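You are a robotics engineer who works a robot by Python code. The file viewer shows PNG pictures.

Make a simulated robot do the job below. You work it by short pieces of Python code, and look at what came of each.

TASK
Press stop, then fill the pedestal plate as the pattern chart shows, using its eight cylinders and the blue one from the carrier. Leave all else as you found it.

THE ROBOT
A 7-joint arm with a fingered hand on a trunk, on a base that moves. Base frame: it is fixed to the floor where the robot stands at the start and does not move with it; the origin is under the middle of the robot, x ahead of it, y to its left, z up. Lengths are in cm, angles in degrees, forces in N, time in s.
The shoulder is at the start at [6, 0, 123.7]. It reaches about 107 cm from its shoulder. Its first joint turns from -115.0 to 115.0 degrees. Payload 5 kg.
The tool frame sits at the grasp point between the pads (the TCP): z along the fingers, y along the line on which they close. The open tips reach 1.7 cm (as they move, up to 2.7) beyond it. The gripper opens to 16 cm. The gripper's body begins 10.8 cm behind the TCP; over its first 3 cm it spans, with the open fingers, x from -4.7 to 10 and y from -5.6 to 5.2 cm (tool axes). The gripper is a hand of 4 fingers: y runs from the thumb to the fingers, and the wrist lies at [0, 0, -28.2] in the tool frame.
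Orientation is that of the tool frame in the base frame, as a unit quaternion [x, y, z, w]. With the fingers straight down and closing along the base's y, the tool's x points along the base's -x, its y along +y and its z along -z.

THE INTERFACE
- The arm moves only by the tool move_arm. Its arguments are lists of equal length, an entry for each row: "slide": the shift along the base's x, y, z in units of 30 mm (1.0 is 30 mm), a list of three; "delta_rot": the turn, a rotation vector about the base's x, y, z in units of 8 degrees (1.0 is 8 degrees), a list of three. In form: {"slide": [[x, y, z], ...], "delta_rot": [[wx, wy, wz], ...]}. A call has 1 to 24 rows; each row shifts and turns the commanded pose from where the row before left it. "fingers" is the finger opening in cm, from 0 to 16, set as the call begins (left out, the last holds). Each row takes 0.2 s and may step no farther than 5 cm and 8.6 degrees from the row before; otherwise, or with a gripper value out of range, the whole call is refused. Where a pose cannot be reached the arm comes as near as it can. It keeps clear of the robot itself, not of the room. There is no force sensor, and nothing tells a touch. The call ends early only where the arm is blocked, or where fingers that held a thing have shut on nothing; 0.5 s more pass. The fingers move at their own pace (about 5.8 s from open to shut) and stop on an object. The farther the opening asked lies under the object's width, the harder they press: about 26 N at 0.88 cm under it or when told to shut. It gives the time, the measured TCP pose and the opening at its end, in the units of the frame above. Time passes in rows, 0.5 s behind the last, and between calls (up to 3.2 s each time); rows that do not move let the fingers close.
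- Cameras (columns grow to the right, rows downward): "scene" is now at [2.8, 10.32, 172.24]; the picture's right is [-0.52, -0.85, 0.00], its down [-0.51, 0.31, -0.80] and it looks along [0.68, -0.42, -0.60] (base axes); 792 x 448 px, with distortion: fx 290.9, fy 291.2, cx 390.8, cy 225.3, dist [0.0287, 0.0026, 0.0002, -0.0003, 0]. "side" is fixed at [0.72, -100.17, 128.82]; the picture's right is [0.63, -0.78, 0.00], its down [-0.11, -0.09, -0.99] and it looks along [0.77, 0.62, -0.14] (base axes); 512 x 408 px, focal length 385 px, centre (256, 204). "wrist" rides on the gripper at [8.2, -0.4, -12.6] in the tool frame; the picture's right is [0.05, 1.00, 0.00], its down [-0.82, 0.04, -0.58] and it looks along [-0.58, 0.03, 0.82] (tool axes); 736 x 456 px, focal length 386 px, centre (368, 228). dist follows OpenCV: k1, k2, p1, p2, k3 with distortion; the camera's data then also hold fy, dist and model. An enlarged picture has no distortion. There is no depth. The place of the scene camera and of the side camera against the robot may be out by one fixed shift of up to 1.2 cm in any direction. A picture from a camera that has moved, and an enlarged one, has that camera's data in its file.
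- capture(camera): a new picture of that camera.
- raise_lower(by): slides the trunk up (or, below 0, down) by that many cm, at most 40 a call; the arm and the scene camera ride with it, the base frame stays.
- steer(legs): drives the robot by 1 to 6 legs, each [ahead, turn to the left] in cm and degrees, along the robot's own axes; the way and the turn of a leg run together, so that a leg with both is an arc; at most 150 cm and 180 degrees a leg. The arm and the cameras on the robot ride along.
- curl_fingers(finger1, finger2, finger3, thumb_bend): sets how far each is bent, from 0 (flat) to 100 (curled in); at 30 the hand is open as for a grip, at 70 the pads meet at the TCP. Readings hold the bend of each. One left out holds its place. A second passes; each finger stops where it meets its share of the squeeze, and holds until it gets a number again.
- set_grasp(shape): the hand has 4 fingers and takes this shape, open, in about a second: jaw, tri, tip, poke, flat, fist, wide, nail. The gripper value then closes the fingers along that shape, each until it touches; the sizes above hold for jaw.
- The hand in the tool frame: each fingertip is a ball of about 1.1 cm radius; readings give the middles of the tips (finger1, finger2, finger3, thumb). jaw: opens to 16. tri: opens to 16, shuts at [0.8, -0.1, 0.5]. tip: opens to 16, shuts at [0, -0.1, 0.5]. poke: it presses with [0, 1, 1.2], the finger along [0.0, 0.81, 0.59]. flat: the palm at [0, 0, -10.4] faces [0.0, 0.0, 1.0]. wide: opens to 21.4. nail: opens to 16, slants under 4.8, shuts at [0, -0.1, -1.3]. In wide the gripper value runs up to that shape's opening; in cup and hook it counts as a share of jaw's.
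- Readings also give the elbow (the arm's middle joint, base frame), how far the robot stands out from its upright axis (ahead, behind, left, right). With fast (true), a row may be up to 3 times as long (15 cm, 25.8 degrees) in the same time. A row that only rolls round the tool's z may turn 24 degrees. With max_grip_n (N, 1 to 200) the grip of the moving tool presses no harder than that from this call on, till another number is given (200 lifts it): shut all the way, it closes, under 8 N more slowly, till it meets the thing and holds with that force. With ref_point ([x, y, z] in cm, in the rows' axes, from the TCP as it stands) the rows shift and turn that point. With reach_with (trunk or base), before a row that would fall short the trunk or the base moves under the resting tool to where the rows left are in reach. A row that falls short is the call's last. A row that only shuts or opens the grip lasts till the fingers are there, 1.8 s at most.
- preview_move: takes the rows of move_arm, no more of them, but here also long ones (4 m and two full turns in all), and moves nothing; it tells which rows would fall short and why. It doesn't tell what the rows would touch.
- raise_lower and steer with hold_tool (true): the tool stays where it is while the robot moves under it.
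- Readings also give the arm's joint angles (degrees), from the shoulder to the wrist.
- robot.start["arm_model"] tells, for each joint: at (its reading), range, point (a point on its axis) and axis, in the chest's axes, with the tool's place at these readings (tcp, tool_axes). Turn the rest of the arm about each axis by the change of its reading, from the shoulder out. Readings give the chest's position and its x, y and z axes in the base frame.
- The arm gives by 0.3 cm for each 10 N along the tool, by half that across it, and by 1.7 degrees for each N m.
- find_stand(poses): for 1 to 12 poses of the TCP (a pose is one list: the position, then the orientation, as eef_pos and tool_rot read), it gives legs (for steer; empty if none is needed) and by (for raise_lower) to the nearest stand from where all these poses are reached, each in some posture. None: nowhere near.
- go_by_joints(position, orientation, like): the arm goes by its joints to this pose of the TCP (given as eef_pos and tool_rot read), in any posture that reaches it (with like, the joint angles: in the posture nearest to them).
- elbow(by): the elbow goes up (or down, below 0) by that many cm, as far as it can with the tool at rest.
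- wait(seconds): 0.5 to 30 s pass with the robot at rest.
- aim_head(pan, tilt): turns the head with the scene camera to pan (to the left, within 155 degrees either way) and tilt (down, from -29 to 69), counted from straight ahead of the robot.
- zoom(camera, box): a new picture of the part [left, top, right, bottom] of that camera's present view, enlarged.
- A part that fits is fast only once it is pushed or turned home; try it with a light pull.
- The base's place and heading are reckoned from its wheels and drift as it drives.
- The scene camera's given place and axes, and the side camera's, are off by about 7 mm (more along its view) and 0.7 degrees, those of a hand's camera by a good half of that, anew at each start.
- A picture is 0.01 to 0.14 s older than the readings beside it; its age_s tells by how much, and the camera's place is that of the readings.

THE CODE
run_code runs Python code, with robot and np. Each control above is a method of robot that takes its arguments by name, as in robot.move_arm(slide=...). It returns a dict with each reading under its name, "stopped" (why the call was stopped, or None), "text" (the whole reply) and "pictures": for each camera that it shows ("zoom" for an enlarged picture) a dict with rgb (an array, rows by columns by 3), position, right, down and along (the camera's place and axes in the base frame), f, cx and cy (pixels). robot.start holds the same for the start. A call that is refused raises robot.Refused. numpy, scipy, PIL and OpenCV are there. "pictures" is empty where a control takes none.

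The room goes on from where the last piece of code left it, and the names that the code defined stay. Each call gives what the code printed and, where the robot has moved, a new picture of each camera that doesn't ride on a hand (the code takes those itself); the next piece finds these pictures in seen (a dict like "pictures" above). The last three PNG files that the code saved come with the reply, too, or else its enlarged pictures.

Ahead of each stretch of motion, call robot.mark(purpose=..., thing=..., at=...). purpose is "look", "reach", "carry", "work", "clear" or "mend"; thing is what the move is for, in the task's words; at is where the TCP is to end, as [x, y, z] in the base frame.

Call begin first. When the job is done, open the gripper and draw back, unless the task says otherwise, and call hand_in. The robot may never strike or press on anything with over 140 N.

Request:
begin()

```text
The code runs in /workdir/runs/start0.
time_s: 0.0
eef_pos: [51.24, 18.51, 136.82]
tool_rot: [0.002, 1.0, 0.0, 0.0]
gripper_width: 15.99
shape: jaw
bend: [30.0, 30.0, 30.0, 30.0]
fingertips: [[2.99, 8.96, 0.74], [-0.01, 9.01, 0.71], [-2.98, 9.0, 0.73], [-0.04, -9.22, 0.43]]
joint angles: [19.6, 11.9, 50.2, 82.4, -44.3, 109.4, -95.1]
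elbow: [17.01, -0.48, 161.19]
trunk travel left (down, up): [-84.6, 14.4]
robot x, y, heading: [0.04, -0.04, 0.3]
stands out: [56.5, 30.2, 34.5, 34.5]
chest position: [0.08, 0.06, 123.62]
chest axes: [[1.0, 0.0, 0.0], [0.0, 1.0, -0.0001], [0.0, 0.0001, 1.0]]
head pan, tilt: [-31.4, 37.1]
at 0 s; pictures: scene, side
```

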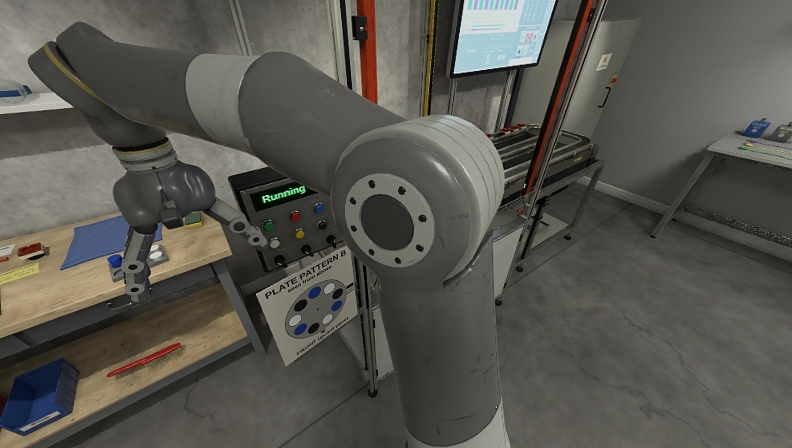

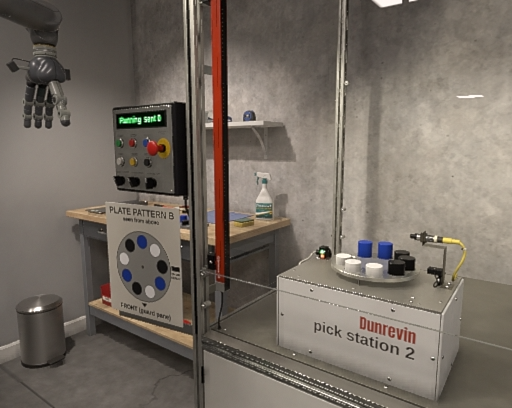

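```python
print(robot.start.keys())
print({k:v for k,v in robot.start.items() if k not in('pictures',)})
from PIL import Image
def save(p,name):
    Image.fromarray(p['rgb']).save(name)
def Z(cam,box,name):
    r=robot.zoom(camera=cam,box=box); p=r['pictures']['zoom']; save(p,name); print({k:v for k,v in p.items() if k!='rgb'}, p['rgb'].shape); return p
z1=Z('side',[100,195,200,335],'z1.png')
z2=Z('side',[100,95,200,200],'z2.png')
z3=Z('side',[300,210,480,310],'z3.png')
```

```text
dict_keys(['stopped', 'text', 'time_s', 'eef_pos', 'tool_rot', 'gripper_width', 'shape', 'bend', 'fingertips', 'joint angles', 'elbow', 'trunk travel left (down, up)', 'robot x, y, heading', 'stands out', 'chest position', 'chest axes', 'head pan, tilt', 'pictures', 'arm_model'])
{'stopped': None, 'text': 'time_s: 0.0\neef_pos: [51.24, 18.51, 136.82]\ntool_rot: [0.002, 1.0, 0.0, 0.0]\ngripper_width: 15.99\nshape: jaw\nbend: [30.0, 30.0, 30.0, 30.0]\nfingertips: [[2.99, 8.96, 0.74], [-0.01, 9.01, 0.71], [-2.98, 9.0, 0.73], [-0.04, -9.22, 0.43]]\njoint angles: [19.6, 11.9, 50.2, 82.4, -44.3, 109.4, -95.1]\nelbow: [17.01, -0.48, 161.19]\ntrunk travel left (down, up): [-84.6, 14.4]\nrobot x, y, heading: [0.04, -0.04, 0.3]\nstands out: [56.5, 30.2, 34.5, 34.5]\nchest position: [0.08, 0.06, 123.62]\nchest axes: [[1.0, 0.0, 0.0], [0.0, 1.0, -0.0001], [0.0, 0.0001, 1.0]]\nhead pan, tilt: [-31.4, 37.1]', 'time_s': 0.0, 'eef_pos': [51.24, 18.51, 136.82], 'tool_rot': [0.002, 1.0, 0.0, 0.0], 'gripper_width': 15.99, 'shape': 'jaw', 'bend': [30.0, 30.0, 30.0, 30.0], 'fingertips': [[2.99, 8.96, 0.74], [-0.01, 9.01, 0.71], [-2.98, 9.0, 0.73], [-0.04, -9.22, 0.43]], 'joint angles': [19.6, 11.9, 50.2, 82.4, -44.3, 109.4, -95.1], 'elbow': [17.01, -0.48, 161.19], 'trunk travel left (down, up)': [-84.6, 14.4], 'robot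 x, y, heading': [0.04, -0.04, 0.3], 'stands out': [56.5, 30.2, 34.5, 34.5], 'chest position': [0.08, 0.06, 123.62], 'chest axes': [[1.0, 0.0, 0.0], [0.0, 1.0, -0.0001], [0.0, 0.0001, 1.0]], 'head pan, tilt': [-31.4, 37.1], 'arm_model': {'at': [19.56, 11.89, 50.21, 82.37, -44.3, 109.35, -95.11], 'range': [[-112.0, 112.0], [-18.0, 155.0], [-147.0, 147.0], [2.0, 147.0], [-164.0, 164.0], [-164.0, 164.0], [-172.0, 172.0]], 'point': [[6.0, -0.01, -9.99], [6.0, -0.01, 0.01], [8.25, -0.82, 11.36], [16.86, -0.65, 37.34], [28.06, 5.1, 41.24], [51.2, 18.49, 41.22], [51.21, 18.49, 34.22]], 'axis': [[0.0, 0.0001, -1.0], [0.3348, 0.9423, 0.0001], [0.1941, -0.0691, 0.9785], [-0.4942, 0.8548, 0.1584], [0.8657, 0.5006, -0.0006], [0.0784, 0.8629, -0.4993], [0.0006, 0.001, -1.0]], 'slides': [False, False, False, False, False, False, False], 'tcp': [51.22, 18.51, 13.05], 'tool_axes': [[-1.0, 0.0011, -0.0006], [0.0011, 1.0, 0.001], [0.0006, 0.001, -1.0]]}}
{'position': array([   0.72, -100.17,  128.82]), 'right': array([ 0.6295, -0.777 ,  0.    ]), 'down': array([-0.1088, -0.0882, -0.9901]), 'along': array([ 0.7694,  0.6233, -0.1401]), 'f': 1121.2, 'cx': 564.9, 'cy': 26.2, 'age_s': 0.115} (408, 512, 3)
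{'position': array([   0.72, -100.17,  128.82]), 'right': array([ 0.6295, -0.777 ,  0.    ]), 'down': array([-0.1088, -0.0882, -0.9901]), 'along': array([ 0.7694,  0.6233, -0.1401]), 'f': 1495.0, 'cx': 667.9, 'cy': 423.5, 'age_s': 0.115} (408, 512, 3)
{'position': array([   0.72, -100.17,  128.82]), 'right': array([ 0.6295, -0.777 ,  0.    ]), 'down': array([-0.1088, -0.0882, -0.9901]), 'along': array([ 0.7694,  0.6233, -0.1401]), 'f': 1094.4, 'cx': -125.2, 'cy': 44.7, 'age_s': 0.115} (408, 512, 3)
at 0 s; pictures: z1.png, z2.png, z3.png
```

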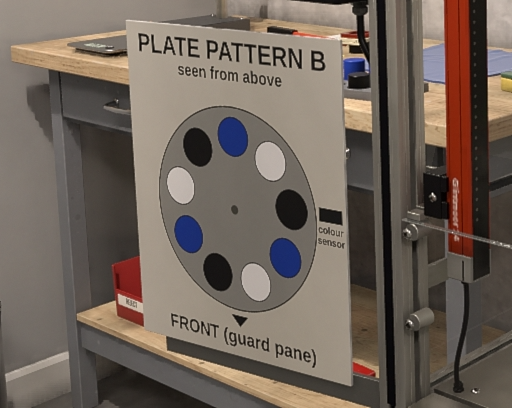

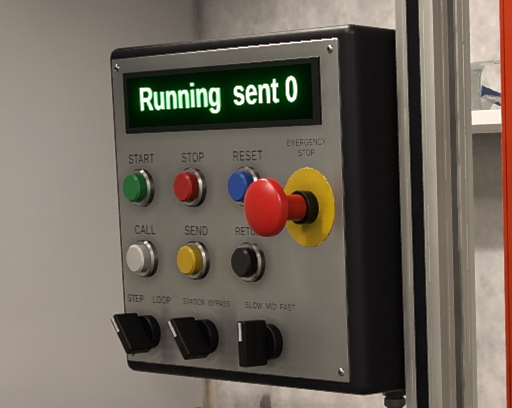

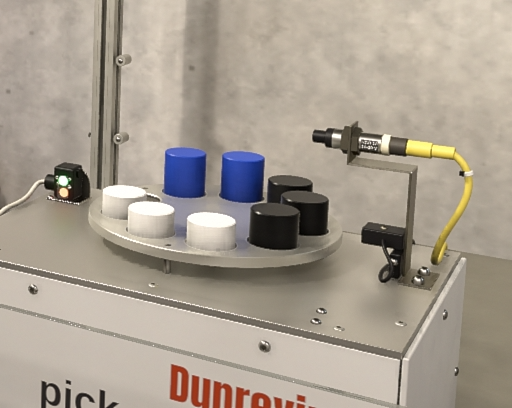

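```python
z1=Z('scene',[215,160,375,380],'z1.png')
z2=Z('scene',[440,0,660,230],'z2.png')
r=robot.capture(camera='wrist'); p=r['pictures']['wrist']; save(p,'z3.png'); print({k:v for k,v in p.items() if k!='rgb'})
print({k:v for k,v in robot.start['pictures']['scene'].items() if k!='rgb'})
```

```text
{'position': array([  2.8 ,  10.32, 172.24]), 'right': array([-5.204e-01, -8.540e-01,  1.000e-04]), 'down': array([-0.5147,  0.3135, -0.798 ]), 'along': array([ 0.6814, -0.4153, -0.6026]), 'f': 595.5, 'cx': 589.8, 'cy': 133.2, 'age_s': 0.118} (447, 792, 3)
{'position': array([  2.8 ,  10.32, 172.24]), 'right': array([-5.204e-01, -8.540e-01,  1.000e-04]), 'down': array([-0.5147,  0.3135, -0.798 ]), 'along': array([ 0.6814, -0.4153, -0.6026]), 'f': 575.9, 'cx': 87.9, 'cy': 437.7, 'age_s': 0.118} (447, 792, 3)
{'position': array([ 42.94,  18.14, 149.2 ]), 'right': array([-5.170e-02,  9.986e-01,  7.000e-04]), 'down': array([0.8151, 0.0418, 0.5778]), 'along': array([ 0.5769,  0.0305, -0.8162]), 'f': 386.3, 'cx': 368.0, 'cy': 228.0, 'age_s': 0.101}
{'position': array([  2.8 ,  10.32, 172.24]), 'right': array([-5.204e-01, -8.540e-01,  1.000e-04]), 'down': array([-0.5147,  0.3135, -0.798 ]), 'along': array([ 0.6814, -0.4153, -0.6026]), 'f': 290.9, 'cx': 390.8, 'cy': 225.3, 'fy': 291.2, 'dist': array([ 0.0287,  0.0026,  0.0002, -0.0003,  0.    ]), 'model': 'radial', 'age_s': 0.118}
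at 0 s; pictures: z1.png, z2.png, z3.png
```

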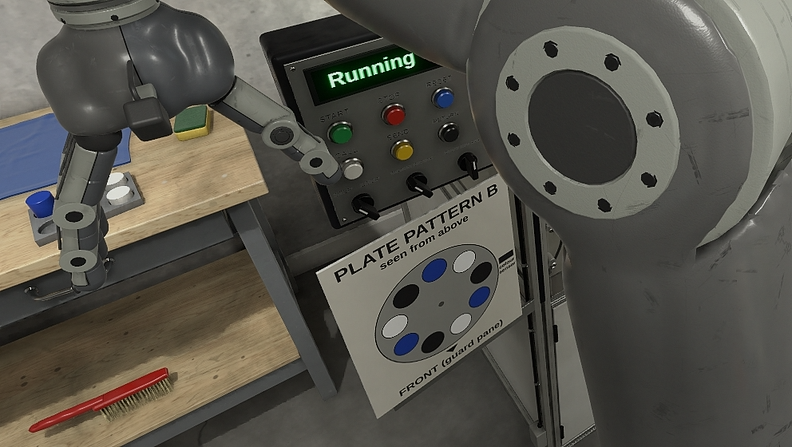

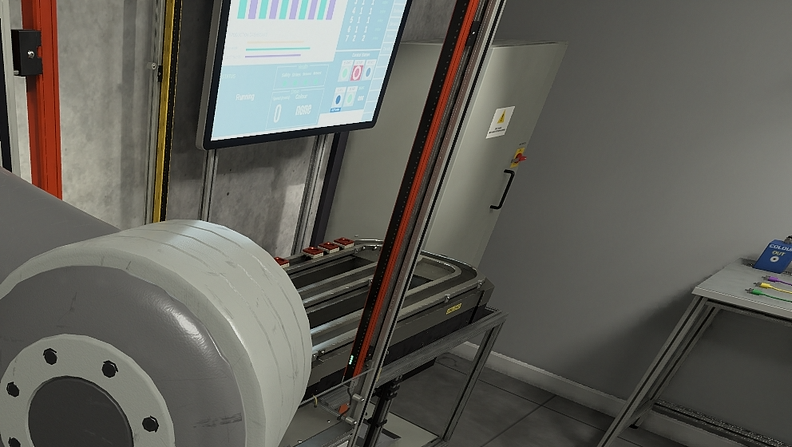

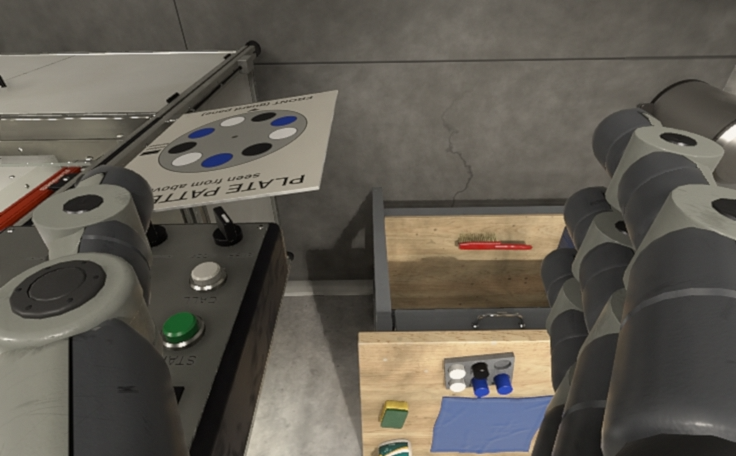

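```python
import cv2
from scipy.spatial.transform import Rotation as R
def ray(p,u,v):
    if 'dist' in p and p.get('dist') is not None:
        K=np.array([[p['f'],0,p['cx']],[0,p.get('fy',p['f']),p['cy']],[0,0,1]])
        x,y=cv2.undistortPoints(np.array([[[u,v]]],float),K,np.array(p['dist']))[0,0]
    else:
        x,y=(u-p['cx'])/p['f'],(v-p['cy'])/p['f']
    d=np.array(p['along'])+x*np.array(p['right'])+y*np.array(p['down'])
    return np.array(p['position'],float),d/np.linalg.norm(d)
def tri(*rays):
    A=np.zeros((3,3));b=np.zeros(3)
    for o,d in rays:
        M=np.eye(3)-np.outer(d,d);A+=M;b+=M@o
    x=np.linalg.solve(A,b)
    return x,[round(float(np.linalg.norm(np.cross(x-o,d))),2) for o,d in rays]
def onz(p,u,v,z):
    o,d=ray(p,u,v); return o+d*(z-o[2])/d[2]
def proj(p,X):
    q=np.array(X,float)-p['position']; zc=q@p['along']
    x,y=q@p['right']/zc,q@p['down']/zc
    if p.get('dist') is not None:
        k1,k2,p1,p2,k3=p['dist'];r2=x*x+y*y;s=1+k1*r2+k2*r2*r2+k3*r2**3
        x,y=x*s+2*p1*x*y+p2*(r2+2*x*x),y*s+p1*(r2+2*y*y)+2*p2*x*y
    return np.array([p['cx']+p['f']*x,p['cy']+p.get('fy',p['f'])*y]).T
np.set_printoptions(precision=2,suppress=True)
w0=p
zs=Z('side',[110,128,180,190],'z1.png')
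zc=Z('scene',[250,190,350,270],'z2.png')
zw=Z('wrist',[100,200,300,400],'z3.png')
```

```text
{'position': array([   0.72, -100.17,  128.82]), 'right': array([ 0.63, -0.78,  0.  ]), 'down': array([-0.11, -0.09, -0.99]), 'along': array([ 0.77,  0.62, -0.14]), 'f': 2531.8, 'cx': 986.5, 'cy': 500.1, 'age_s': 0.115} (408, 512, 3)
{'position': array([  2.8 ,  10.32, 172.24]), 'right': array([-0.52, -0.85,  0.  ]), 'down': array([-0.51,  0.31, -0.8 ]), 'along': array([ 0.68, -0.42, -0.6 ]), 'f': 1630.0, 'cx': 901.8, 'cy': 197.3, 'age_s': 0.118} (447, 792, 3)
{'position': array([ 42.94,  18.14, 149.2 ]), 'right': array([-0.05,  1.  ,  0.  ]), 'down': array([0.82, 0.04, 0.58]), 'along': array([ 0.58,  0.03, -0.82]), 'f': 880.7, 'cx': 751.0, 'cy': 63.8, 'age_s': 0.101} (456, 736, 3)
at 0 s; pictures: z1.png, z2.png, z3.png
```

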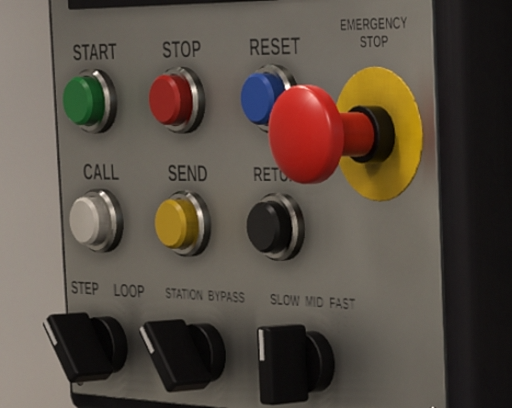

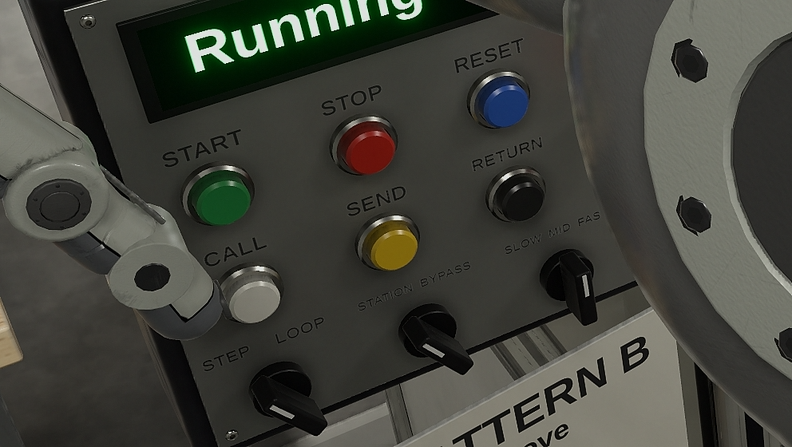

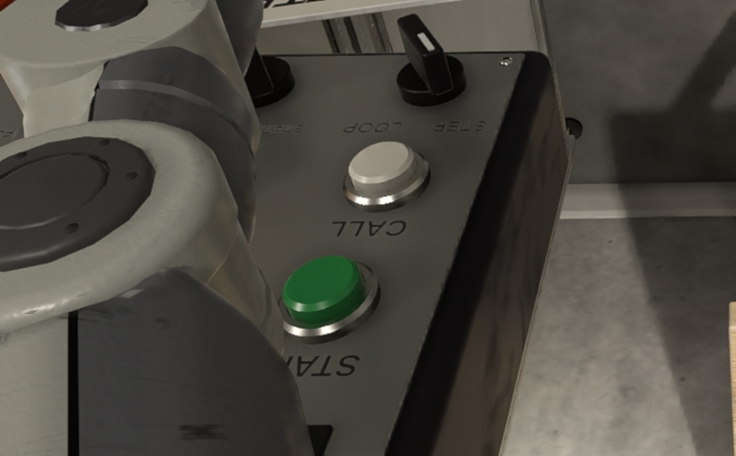

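```python
pts={'start':((78,99),(223,202),(322,282)),'call':((84,221),(255,301),(381,162)),'stop':((165,98),(370,152),None),'reset':((257,98),(505,105),None),'send':((171,223),(394,250),None),'return':((262,226),(522,201),None)}
for k,(a,b,c) in pts.items():
    print(k,tri(ray(zs,*a),ray(zc,*b)))
    if c: print('   w+side',tri(ray(zs,*a),ray(zw,*c)),'w+scene',tri(ray(zc,*b),ray(zw,*c)),'all',tri(ray(zs,*a),ray(zc,*b),ray(zw,*c)))
z1=Z('side',[180,0,512,408],'z1.png')
z2=Z('side',[180,240,340,408],'z2.png')
z3=Z('scene',[445,0,560,85],'z3.png')
```

```text
start (array([ 65.47,   6.09, 130.43]), [0.41, 0.41])
   w+side (array([ 65.39,   5.69, 130.61]), [0.18, 0.18]) w+scene (array([ 64.42,   6.23, 130.93]), [0.23, 0.23]) all (array([ 65.32,   5.93, 130.48]), [0.4, 0.47, 0.17])
call (array([ 65.43,   6.07, 124.89]), [0.42, 0.42])
   w+side (array([ 65.33,   5.66, 125.07]), [0.21, 0.21]) w+scene (array([ 64.55,   6.14, 125.32]), [0.24, 0.24]) all (array([ 65.27,   5.89, 124.94]), [0.42, 0.46, 0.17])
stop (array([ 65.8 ,  -0.36, 130.43]), [0.39, 0.39])
reset (array([ 66.14,  -6.78, 130.42]), [0.31, 0.31])
send (array([ 65.76,  -0.37, 124.9 ]), [0.43, 0.43])
return (array([ 66.09,  -6.77, 124.94]), [0.36, 0.36])
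{'position': array([   0.72, -100.17,  128.82]), 'right': array([ 0.63, -0.78,  0.  ]), 'down': array([-0.11, -0.09, -0.99]), 'along': array([ 0.77,  0.62, -0.14]), 'f': 384.7, 'cx': 256.0, 'cy': 204.0, 'age_s': 0.115} (408, 512, 3)
{'position': array([   0.72, -100.17,  128.82]), 'right': array([ 0.63, -0.78,  0.  ]), 'down': array([-0.11, -0.09, -0.99]), 'along': array([ 0.77,  0.62, -0.14]), 'f': 934.4, 'cx': 246.3, 'cy': -87.4, 'age_s': 0.115} (408, 512, 3)
{'position': array([  2.8 ,  10.32, 172.24]), 'right': array([-0.52, -0.85,  0.  ]), 'down': array([-0.51,  0.31, -0.8 ]), 'along': array([ 0.68, -0.42, -0.6 ]), 'f': 1564.8, 'cx': -195.3, 'cy': 1189.2, 'age_s': 0.118} (447, 792, 3)
at 0 s; pictures: z1.png, z2.png, z3.png
```

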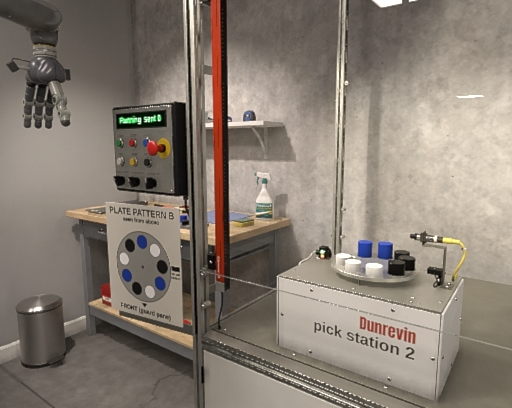

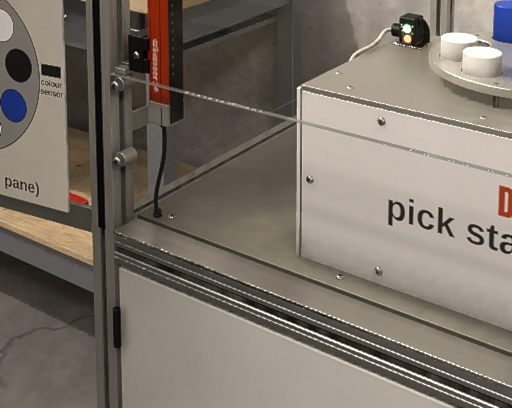

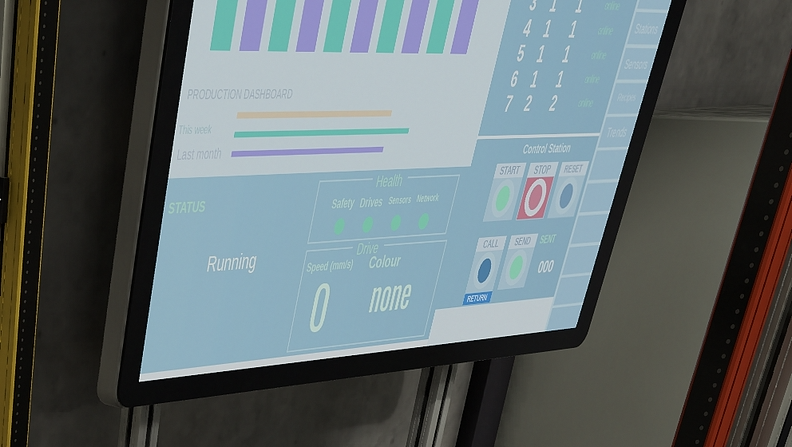

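```python
robot.mark(purpose='reach',thing='stop button',at=[60,-0.8,130.6])
r=robot.set_grasp(shape='poke'); print(r['text']); last=r
z1=Z('side',[0,30,120,150],'z1.png')
z2=Z('scene',[80,130,300,320],'z2.png')
r=robot.capture(camera='wrist'); p=r['pictures']['wrist']; save(p,'z3.png')
```

```text
time_s: 1.6
eef_pos: [51.24, 18.51, 136.83]
tool_rot: [0.002, 1.0, 0.001, 0.0]
gripper_width: 0.0
shape: poke
bend: [80.0, 78.0, 80.0, 88.0]
fingertips: [[2.96, 1.19, -3.7], [0.03, 1.62, -3.47], [-3.0, 1.21, -3.64], [-0.04, 0.06, 0.28]]
joint angles: [19.6, 11.9, 50.2, 82.4, -44.3, 109.4, -95.1]
elbow: [17.01, -0.48, 161.19]
trunk travel left (down, up): [-84.6, 14.4]
robot x, y, heading: [0.04, -0.04, 0.3]
stands out: [56.5, 30.2, 34.5, 34.5]
chest position: [0.09, 0.06, 123.62]
chest axes: [[1.0, 0.0, -0.0001], [0.0, 1.0, -0.0001], [0.0001, 0.0001, 1.0]]
head pan, tilt: [-31.4, 37.1]
{'position': array([   0.72, -100.17,  128.82]), 'right': array([ 0.63, -0.78,  0.  ]), 'down': array([-0.11, -0.09, -0.99]), 'along': array([ 0.77,  0.62, -0.14]), 'f': 1308.1, 'cx': 870.4, 'cy': 591.6, 'age_s': 0.11} (408, 512, 3)
{'position': array([  2.8 ,  10.31, 172.24]), 'right': array([-0.52, -0.85,  0.  ]), 'down': array([-0.51,  0.31, -0.8 ]), 'along': array([ 0.68, -0.42, -0.6 ]), 'f': 689.2, 'cx': 858.6, 'cy': 224.2, 'age_s': 0.112} (447, 792, 3)
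at 2 s; pictures: scene, side, z1.png, z2.png, z3.png
```

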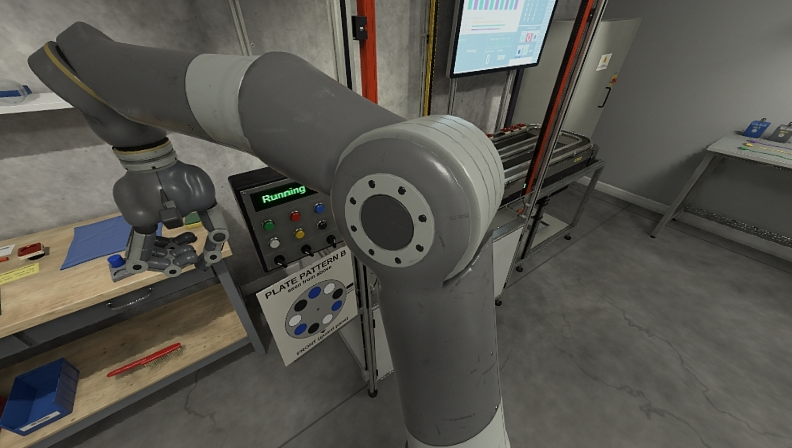

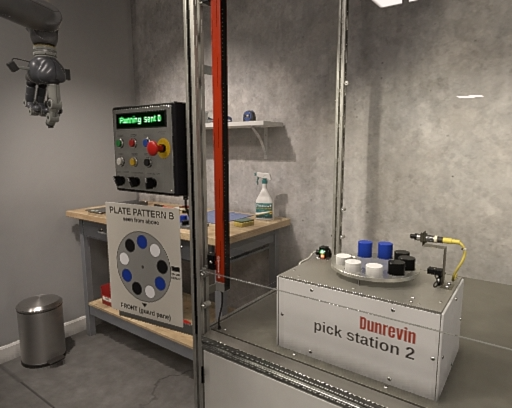

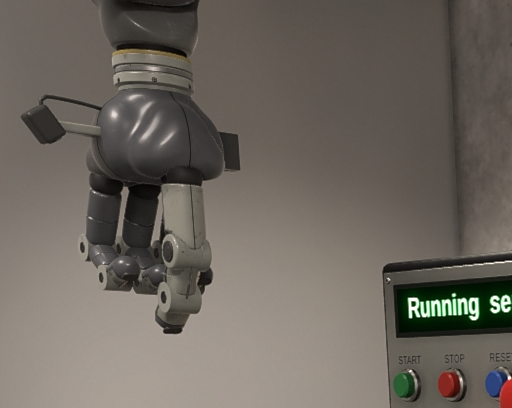

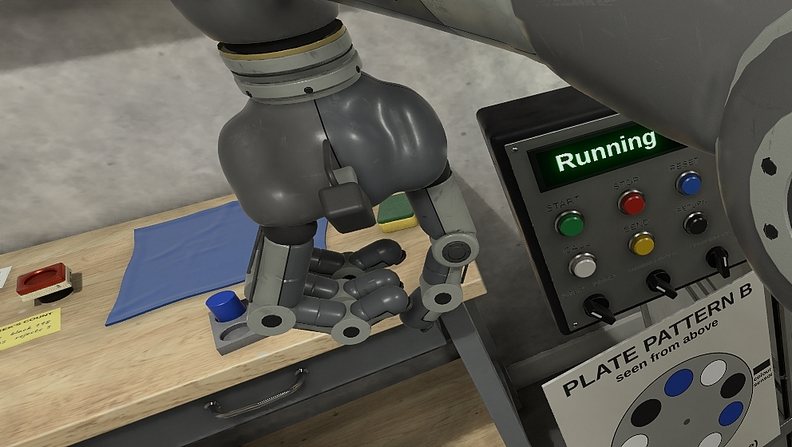

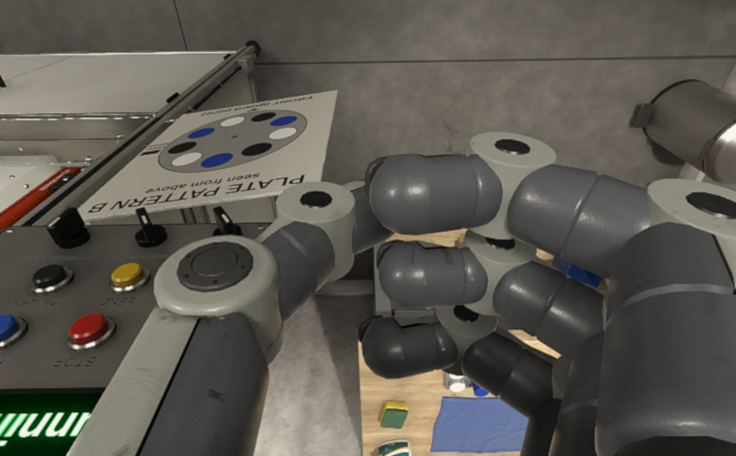

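```python
zw2=Z('wrist',[0,240,200,380],'z1.png')
w1=p
print(tri(ray(zs,165,98),ray(zc,370,152),ray(w1,87,325)),tri(ray(zs,165,98),ray(w1,87,325)),tri(ray(zc,370,152),ray(w1,87,325)))
AM=robot.start['arm_model']
def fk(q):
    T=np.eye(4); pts=[]
    for i in range(7):
        a=np.array(AM['axis'][i]);a=a/np.linalg.norm(a);pt=np.array(AM['point'][i])
        pts.append((T@np.r_[pt,1])[:3])
        Rm=R.from_rotvec(a*np.radians(q[i]-AM['at'][i])).as_matrix()
        M=np.eye(4);M[:3,:3]=Rm;M[:3,3]=pt-Rm@pt
        T=T@M
    return (T@np.r_[AM['tcp'],1])[:3],T[:3,:3]@np.array(AM['tool_axes']).T,np.array(pts)
cmd={'p':np.array(last['eef_pos'],float),'R':R.from_quat(last['tool_rot'])}
def rows_for(wps,p0=None,R0=None,step=4.0,rstep=7.5):
    # wps: list of (pos,Rot[,step]) straight segments
    p=cmd['p'].copy() if p0 is None else np.array(p0,float); Rc=cmd['R'] if R0 is None else R0
    S=[];D=[]
    for w in wps:
        p1=np.array(w[0],float);R1=w[1] if w[1] is not None else Rc
        st=w[2] if len(w)>2 else step
        rv=np.degrees((R1*Rc.inv()).as_rotvec())
        n=max(1,int(np.ceil(np.linalg.norm(p1-p)/st-1e-6)),int(np.ceil(np.linalg.norm(rv)/rstep-1e-6)))
        for i in range(n):
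            S.append(((p1-p)/n/3).tolist());D.append((rv/n/8).tolist())
        p=p1;Rc=R1
    return S,D,p,Rc
def brief(r):
    print({k:r.get(k) for k in('stopped','time_s','eef_pos','tool_rot','gripper_width','joint angles','elbow')})
def go(wps,step=4.0,rstep=7.5,**kw):
    global last
    S,D,p,Rc=rows_for(wps,step=step,rstep=rstep)
    assert len(S)<=24,len(S)
    r=robot.move_arm(slide=S,delta_rot=D,**kw); last=r
    if r['stopped']: 
        print(r['text']); sync(r)
    else: cmd['p']=p;cmd['R']=Rc
    brief(r); return r
def sync(r):
    global last
    last=r; cmd['p']=np.array(r['eef_pos'],float);cmd['R']=R.from_quat(r['tool_rot'])
def prev(wps,**k):
    S,D,p,Rc=rows_for(wps,**k); r=robot.preview_move(slide=S,delta_rot=D); print(len(S),r['text']); return r
Rdown=R.from_quat([0,1,0,0])
def RT(yaw=0,pitch=0,roll=0):
    # pitch: fingers raised toward ahead
    return R.from_euler('z',yaw,degrees=True)*R.from_euler('y',-pitch,degrees=True)*Rdown*R.from_euler('z',roll,degrees=True)
for pit in (70,80):
    prev([([59,-0.8,130.7],RT(0,pit)),([64.8,-0.5,130.7],None,2)])
```

```text
{'position': array([ 42.95,  18.13, 149.21]), 'right': array([-0.05,  1.  ,  0.  ]), 'down': array([0.82, 0.04, 0.58]), 'along': array([ 0.58,  0.03, -0.82]), 'f': 1258.1, 'cx': 1198.6, 'cy': -39.1, 'age_s': 0.095} (456, 736, 3)
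(array([ 65.62,  -0.56, 130.54]), [0.33, 0.51, 0.25]) (array([ 65.69,  -0.88, 130.66]), [0.08, 0.08]) (array([ 64.67,  -0.1 , 131.06]), [0.27, 0.27])
13 every row is in reach
fingertips at the last pose, as now bent (base frame): [[60.4, 0.7, 129.0], [61.6, 1.1, 131.8], [62.5, 0.7, 134.7], [65.1, -0.4, 130.5]]
14 would fall short: row 11 (row 11: joint 4 at its end (1 is at the shoulder); short by 1.8 cm and 7.0 degrees; another posture of the arm reaches the last pose; with reach_with the robot looks for a place from which the rows are in reach)
fingertips at the last pose, as now bent (base frame): [[60.8, 0.7, 128.2], [61.5, 1.1, 131.2], [61.8, 0.7, 134.2], [65.1, -0.4, 130.5]]
at 2 s; pictures: scene, side, z1.png
```

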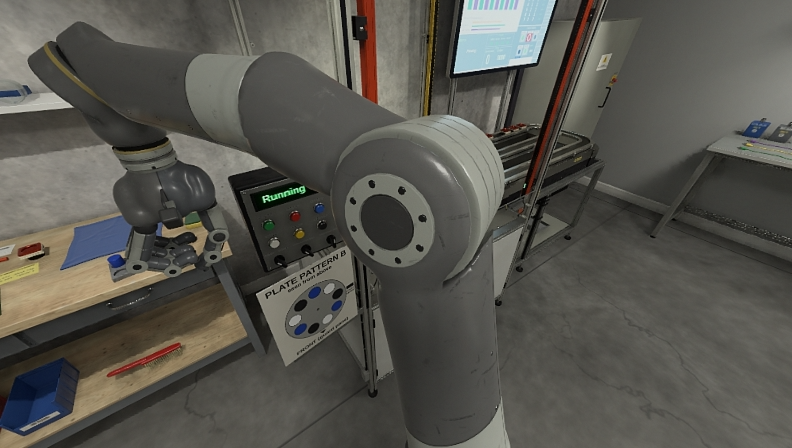

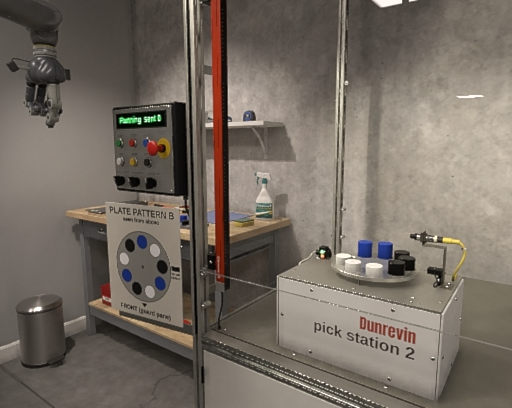

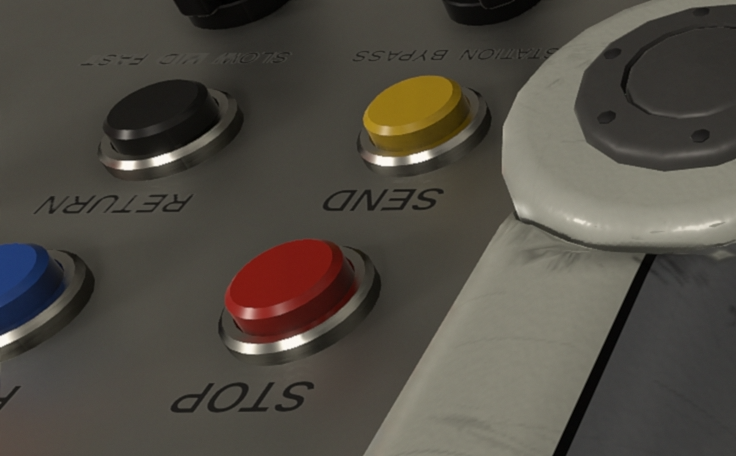

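```python
r=go([([59.8,-0.5,130.8],RT(0,70))])
print(r['text'], r['pictures'].keys())
r=robot.capture(camera='wrist'); w2=r['pictures']['wrist']; save(w2,'z3.png')
zs2=Z('side',[90,115,160,175],'z1.png')
```

```text
{'stopped': None, 'time_s': 4.5, 'eef_pos': [59.75, -0.45, 130.76], 'tool_rot': [0.0, 0.819, -0.004, 0.574], 'gripper_width': 0.0, 'joint angles': [30.0, -15.9, 25.9, 143.4, -13.4, -23.9, -61.2], 'elbow': [0.76, 5.16, 161.91]}
time_s: 4.5
eef_pos: [59.75, -0.45, 130.76]
tool_rot: [0.0, 0.819, -0.004, 0.574]
gripper_width: 0.0
shape: poke
bend: [81.0, 80.0, 81.0, 35.0]
fingertips: [[2.97, 1.43, -3.95], [-0.03, 1.47, -3.95], [-3.04, 1.35, -3.92], [0.05, -0.05, 0.36]]
joint angles: [30.0, -15.9, 25.9, 143.4, -13.4, -23.9, -61.2]
elbow: [0.76, 5.16, 161.91]
joints allow a turn about the tool's z of: [280.0, -120.0]
trunk travel left (down, up): [-84.6, 14.4]
robot x, y, heading: [0.04, -0.04, 0.3]
stands out: [62.3, 30.2, 34.5, 34.5]
chest position: [0.05, 0.08, 123.64]
chest axes: [[1.0, 0.0001, 0.0002], [-0.0001, 1.0, -0.0003], [-0.0002, 0.0003, 1.0]]
head pan, tilt: [-31.4, 37.1] dict_keys([])
{'position': array([   0.72, -100.17,  128.82]), 'right': array([ 0.63, -0.78,  0.  ]), 'down': array([-0.11, -0.09, -0.99]), 'along': array([ 0.77,  0.62, -0.14]), 'f': 2616.2, 'cx': 1146.8, 'cy': 605.2, 'age_s': 0.095} (408, 512, 3)
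at 5 s; pictures: scene, side, z3.png, z1.png
```

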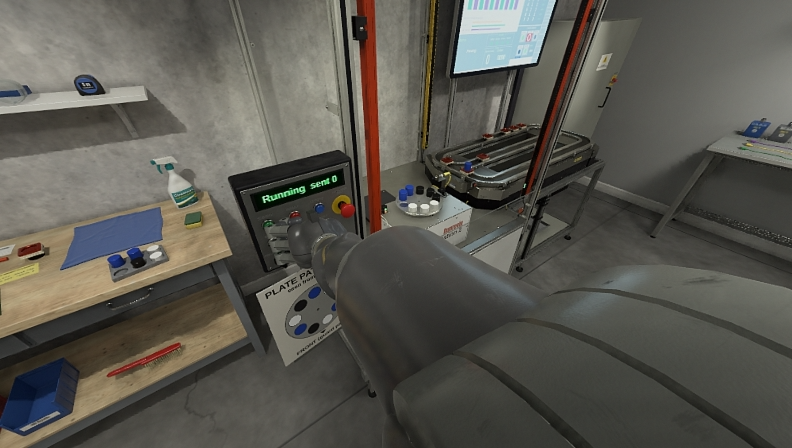

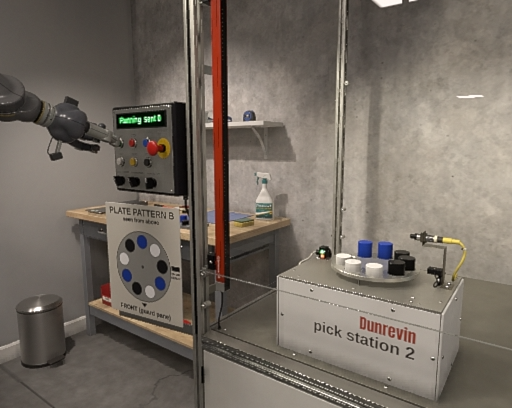

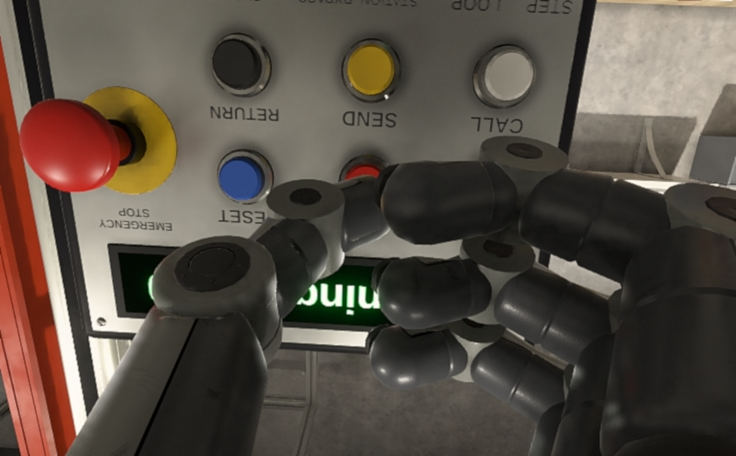

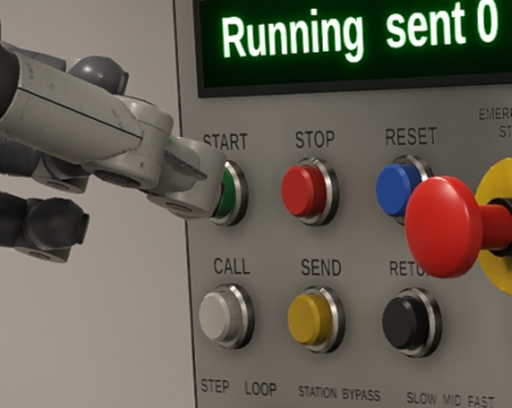

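```python
print('send',tri(ray(w2,370,70),ray(zw2,412,101)),tri(ray(w2,370,70),ray(zs,171,223)))
print('ret',tri(ray(w2,235,63),ray(zw2,156,105)),tri(ray(w2,235,63),ray(zs,262,226)))
print('call',tri(ray(w2,507,76),ray(zw,381,162)),tri(ray(w2,507,76),ray(zs,84,221)))
print('reset',tri(ray(w2,238,181),ray(zs,257,98)))
o,d=ray(zw2,281,271); 
for x in (65.2,65.6,66): print(o+d*(x-o[0])/d[0])
print(proj(zs2,[60.09,-0.5,130.63]))
sA=Z('scene',[375,165,475,225],'z1.png')
sB=Z('scene',[415,110,555,215],'z2.png')
sC=Z('scene',[350,130,570,290],'z3.png')
```

```text
send (array([ 65.41,  -0.69, 124.98]), [0.11, 0.11]) (array([ 65.91,  -0.61, 125.04]), [0.2, 0.2])
ret (array([ 65.98,  -7.38, 124.93]), [0.07, 0.07]) (array([ 65.96,  -7.32, 125.07]), [0.18, 0.18])
call (array([ 65.03,   5.9 , 124.95]), [0.15, 0.15]) (array([ 65.84,   6.28, 124.97]), [0.23, 0.23])
reset (array([ 65.94,  -7.37, 130.72]), [0.06, 0.06])
[ 65.2   -0.62 130.81]
[ 65.6   -0.95 130.48]
[ 66.    -1.29 130.15]
[172.08 190.64]
{'position': array([  2.75,  10.34, 172.26]), 'right': array([-0.52, -0.85,  0.  ]), 'down': array([-0.51,  0.31, -0.8 ]), 'along': array([ 0.68, -0.42, -0.6 ]), 'f': 2173.3, 'cx': 141.3, 'cy': 449.4, 'age_s': 0.098} (447, 792, 3)
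{'position': array([  2.75,  10.34, 172.26]), 'right': array([-0.52, -0.85,  0.  ]), 'down': array([-0.51,  0.31, -0.8 ]), 'along': array([ 0.68, -0.42, -0.6 ]), 'f': 1244.7, 'cx': -3.9, 'cy': 490.7, 'age_s': 0.098} (447, 792, 3)
{'position': array([  2.75,  10.34, 172.26]), 'right': array([-0.52, -0.85,  0.  ]), 'down': array([-0.51,  0.31, -0.8 ]), 'along': array([ 0.68, -0.42, -0.6 ]), 'f': 816.2, 'cx': 204.4, 'cy': 266.0, 'age_s': 0.098} (447, 792, 3)
at 5 s; pictures: z1.png, z2.png, z3.png
```

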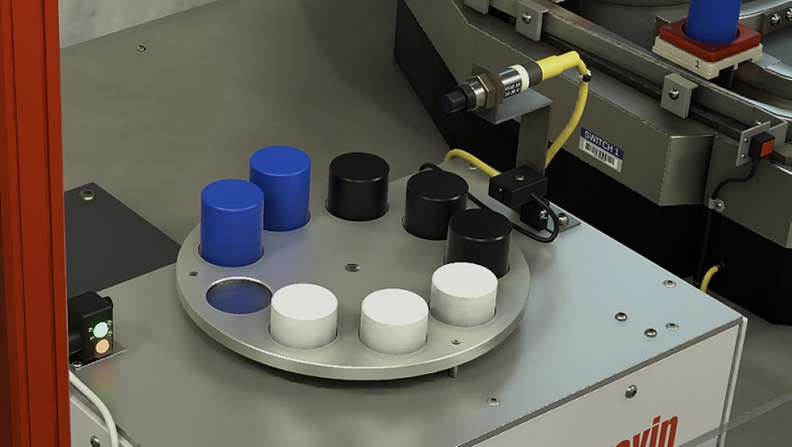

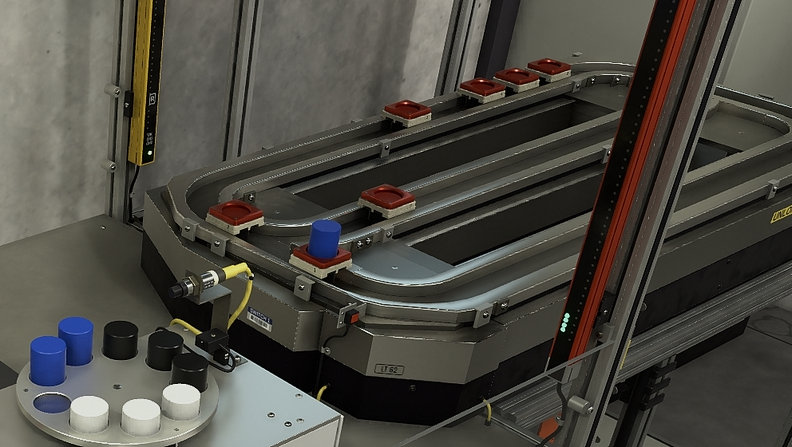

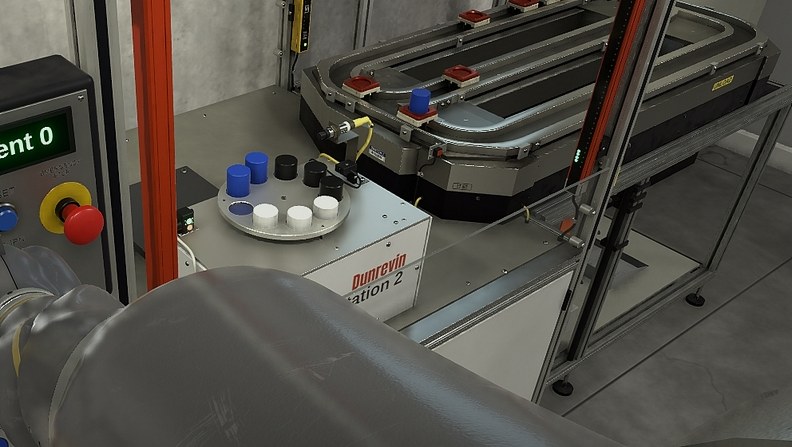

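```python
robot.mark(purpose='work',thing='stop button',at=[64.8,-0.9,130.75])
r=go([([62.8,-0.95,130.78],None,1.5),([64.8,-0.9,130.75],None,0.7)])
print(r['fingertips'])
zs3=Z('side',[100,105,180,175],'z1.png')
r=robot.capture(camera='wrist'); w3=r['pictures']['wrist']; save(w3,'z3.png')
```

```text
{'stopped': None, 'time_s': 6.2, 'eef_pos': [63.94, -1.35, 130.56], 'tool_rot': [0.002, 0.82, -0.005, 0.572], 'gripper_width': 0.0, 'joint angles': [34.3, -8.1, 30.8, 137.1, -7.1, -23.7, -69.3], 'elbow': [5.59, 3.06, 162.53]}
[[2.97, 1.43, -3.95], [-0.03, 1.47, -3.95], [-3.04, 1.35, -3.92], [-0.01, 0.26, 0.2]]
{'position': array([   0.72, -100.17,  128.82]), 'right': array([ 0.63, -0.78,  0.  ]), 'down': array([-0.11, -0.09, -0.99]), 'along': array([ 0.77,  0.62, -0.14]), 'f': 2242.5, 'cx': 932.1, 'cy': 577.0, 'age_s': 0.086} (408, 512, 3)
at 6 s; pictures: scene, side, z1.png, z3.png
```

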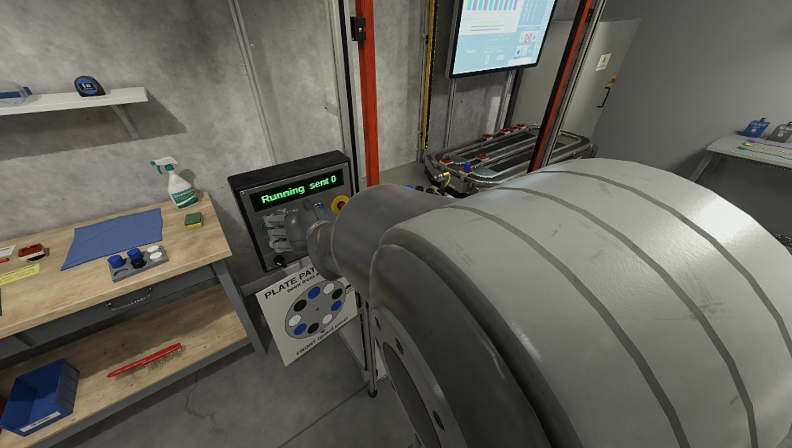

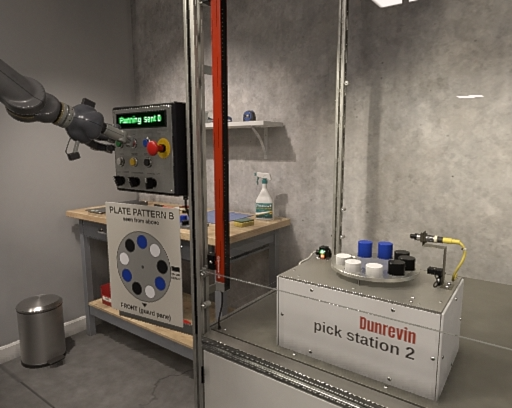

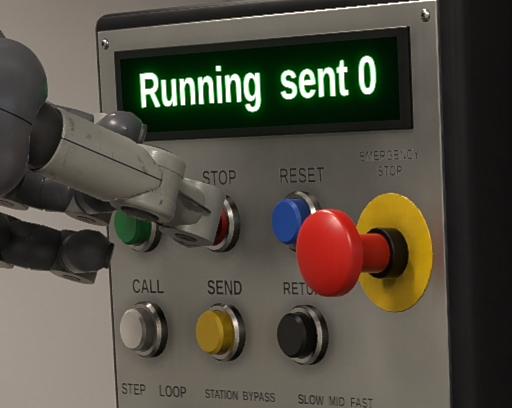

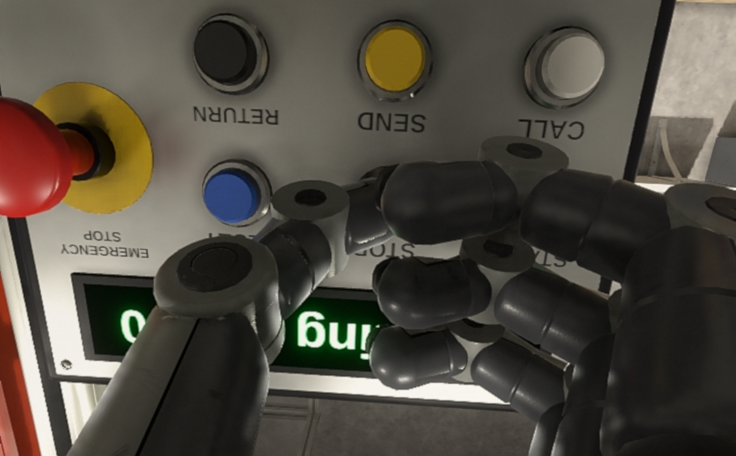

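```python
zs4=Z('side',[112,130,152,156],'z1.png')
zw3=Z('wrist',[290,130,470,270],'z2.png')
zc3=Z('scene',[255,170,355,250],'z3.png')
print(last['text'])
```

```text
{'position': array([   0.72, -100.17,  128.82]), 'right': array([ 0.63, -0.78,  0.  ]), 'down': array([-0.11, -0.09, -0.99]), 'along': array([ 0.77,  0.62, -0.14]), 'f': 4924.7, 'cx': 1843.2, 'cy': 984.8, 'age_s': 0.086} (408, 512, 3)
{'position': array([ 49.44,  -1.77, 127.22]), 'right': array([-0.01,  1.  , -0.05]), 'down': array([-0.26,  0.05,  0.96]), 'along': array([0.97, 0.02, 0.26]), 'f': 1258.1, 'cx': 328.9, 'cy': 319.2, 'age_s': 0.105} (456, 736, 3)
{'position': array([  2.44,  10.18, 172.27]), 'right': array([-0.52, -0.85, -0.  ]), 'down': array([-0.51,  0.31, -0.8 ]), 'along': array([ 0.68, -0.42, -0.6 ]), 'f': 1630.0, 'cx': 874.1, 'cy': 309.0, 'age_s': 0.089} (447, 792, 3)
time_s: 6.2
eef_pos: [63.94, -1.35, 130.56]
tool_rot: [0.002, 0.82, -0.005, 0.572]
gripper_width: 0.0
shape: poke
bend: [81.0, 80.0, 81.0, 35.0]
fingertips: [[2.97, 1.43, -3.95], [-0.03, 1.47, -3.95], [-3.04, 1.35, -3.92], [-0.01, 0.26, 0.2]]
joint angles: [34.3, -8.1, 30.8, 137.1, -7.1, -23.7, -69.3]
elbow: [5.59, 3.06, 162.53]
joints allow a turn about the tool's z of: [260.0, -130.0]
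trunk travel left (down, up): [-84.6, 14.4]
robot x, y, heading: [0.01, -0.04, 0.3]
stands out: [66.3, 30.2, 34.5, 34.5]
chest position: [-0.22, -0.05, 123.65]
chest axes: [[1.0, -0.0005, 0.0021], [0.0005, 1.0, 0.0007], [-0.0021, -0.0007, 1.0]]
head pan, tilt: [-31.4, 37.1]
at 6 s; pictures: z1.png, z2.png, z3.png
```

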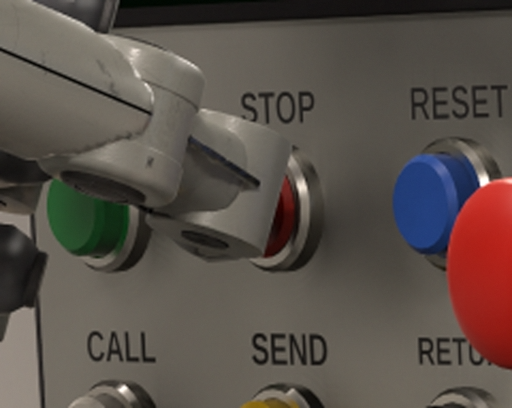

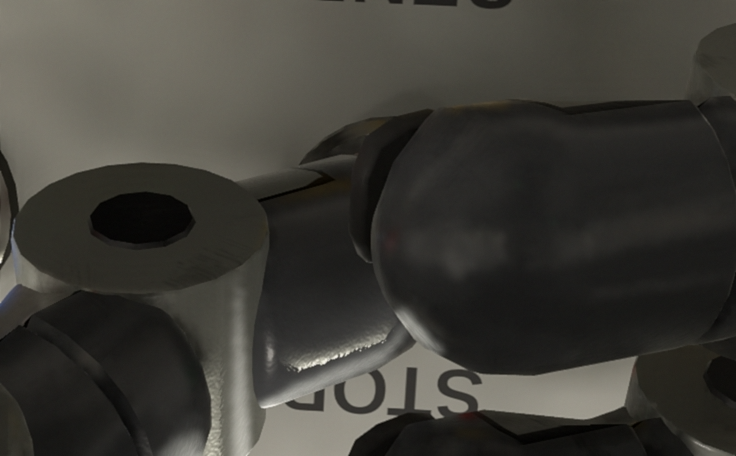

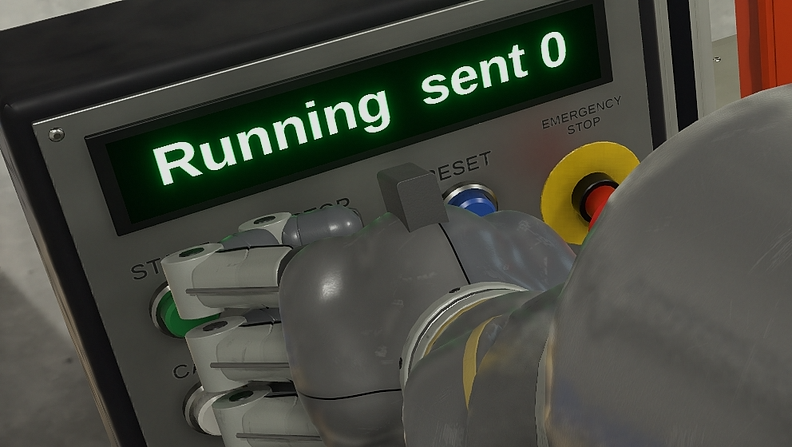

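```python
zw4=Z('wrist',[170,0,630,240],'z1.png')
def crop(p,box,s,name):
    im=Image.fromarray(p['rgb']).crop(box); im=im.resize((im.width*s,im.height*s),Image.BICUBIC); im.save(name)
crop(w2,(190,20,550,220),3,'z2.png')
Z('scene',[445,0,560,85],'z3.png')
print({k:v for k,v in w2.items() if k!='rgb'})
```

```text
{'position': array([ 49.44,  -1.77, 127.22]), 'right': array([-0.01,  1.  , -0.05]), 'down': array([-0.26,  0.05,  0.96]), 'along': array([0.97, 0.02, 0.26]), 'f': 618.0, 'cx': 316.8, 'cy': 364.8, 'age_s': 0.105} (456, 736, 3)
{'position': array([  2.44,  10.18, 172.27]), 'right': array([-0.52, -0.85, -0.  ]), 'down': array([-0.51,  0.31, -0.8 ]), 'along': array([ 0.68, -0.42, -0.6 ]), 'f': 1564.8, 'cx': -195.3, 'cy': 1189.2, 'age_s': 0.089} (447, 792, 3)
{'position': array([ 45.17,  -0.89, 127.35]), 'right': array([-0.02,  1.  , -0.05]), 'down': array([-0.27,  0.05,  0.96]), 'along': array([0.96, 0.03, 0.26]), 'f': 386.3, 'cx': 368.0, 'cy': 228.0, 'age_s': 0.081}
at 6 s; pictures: z1.png, z2.png, z3.png
```

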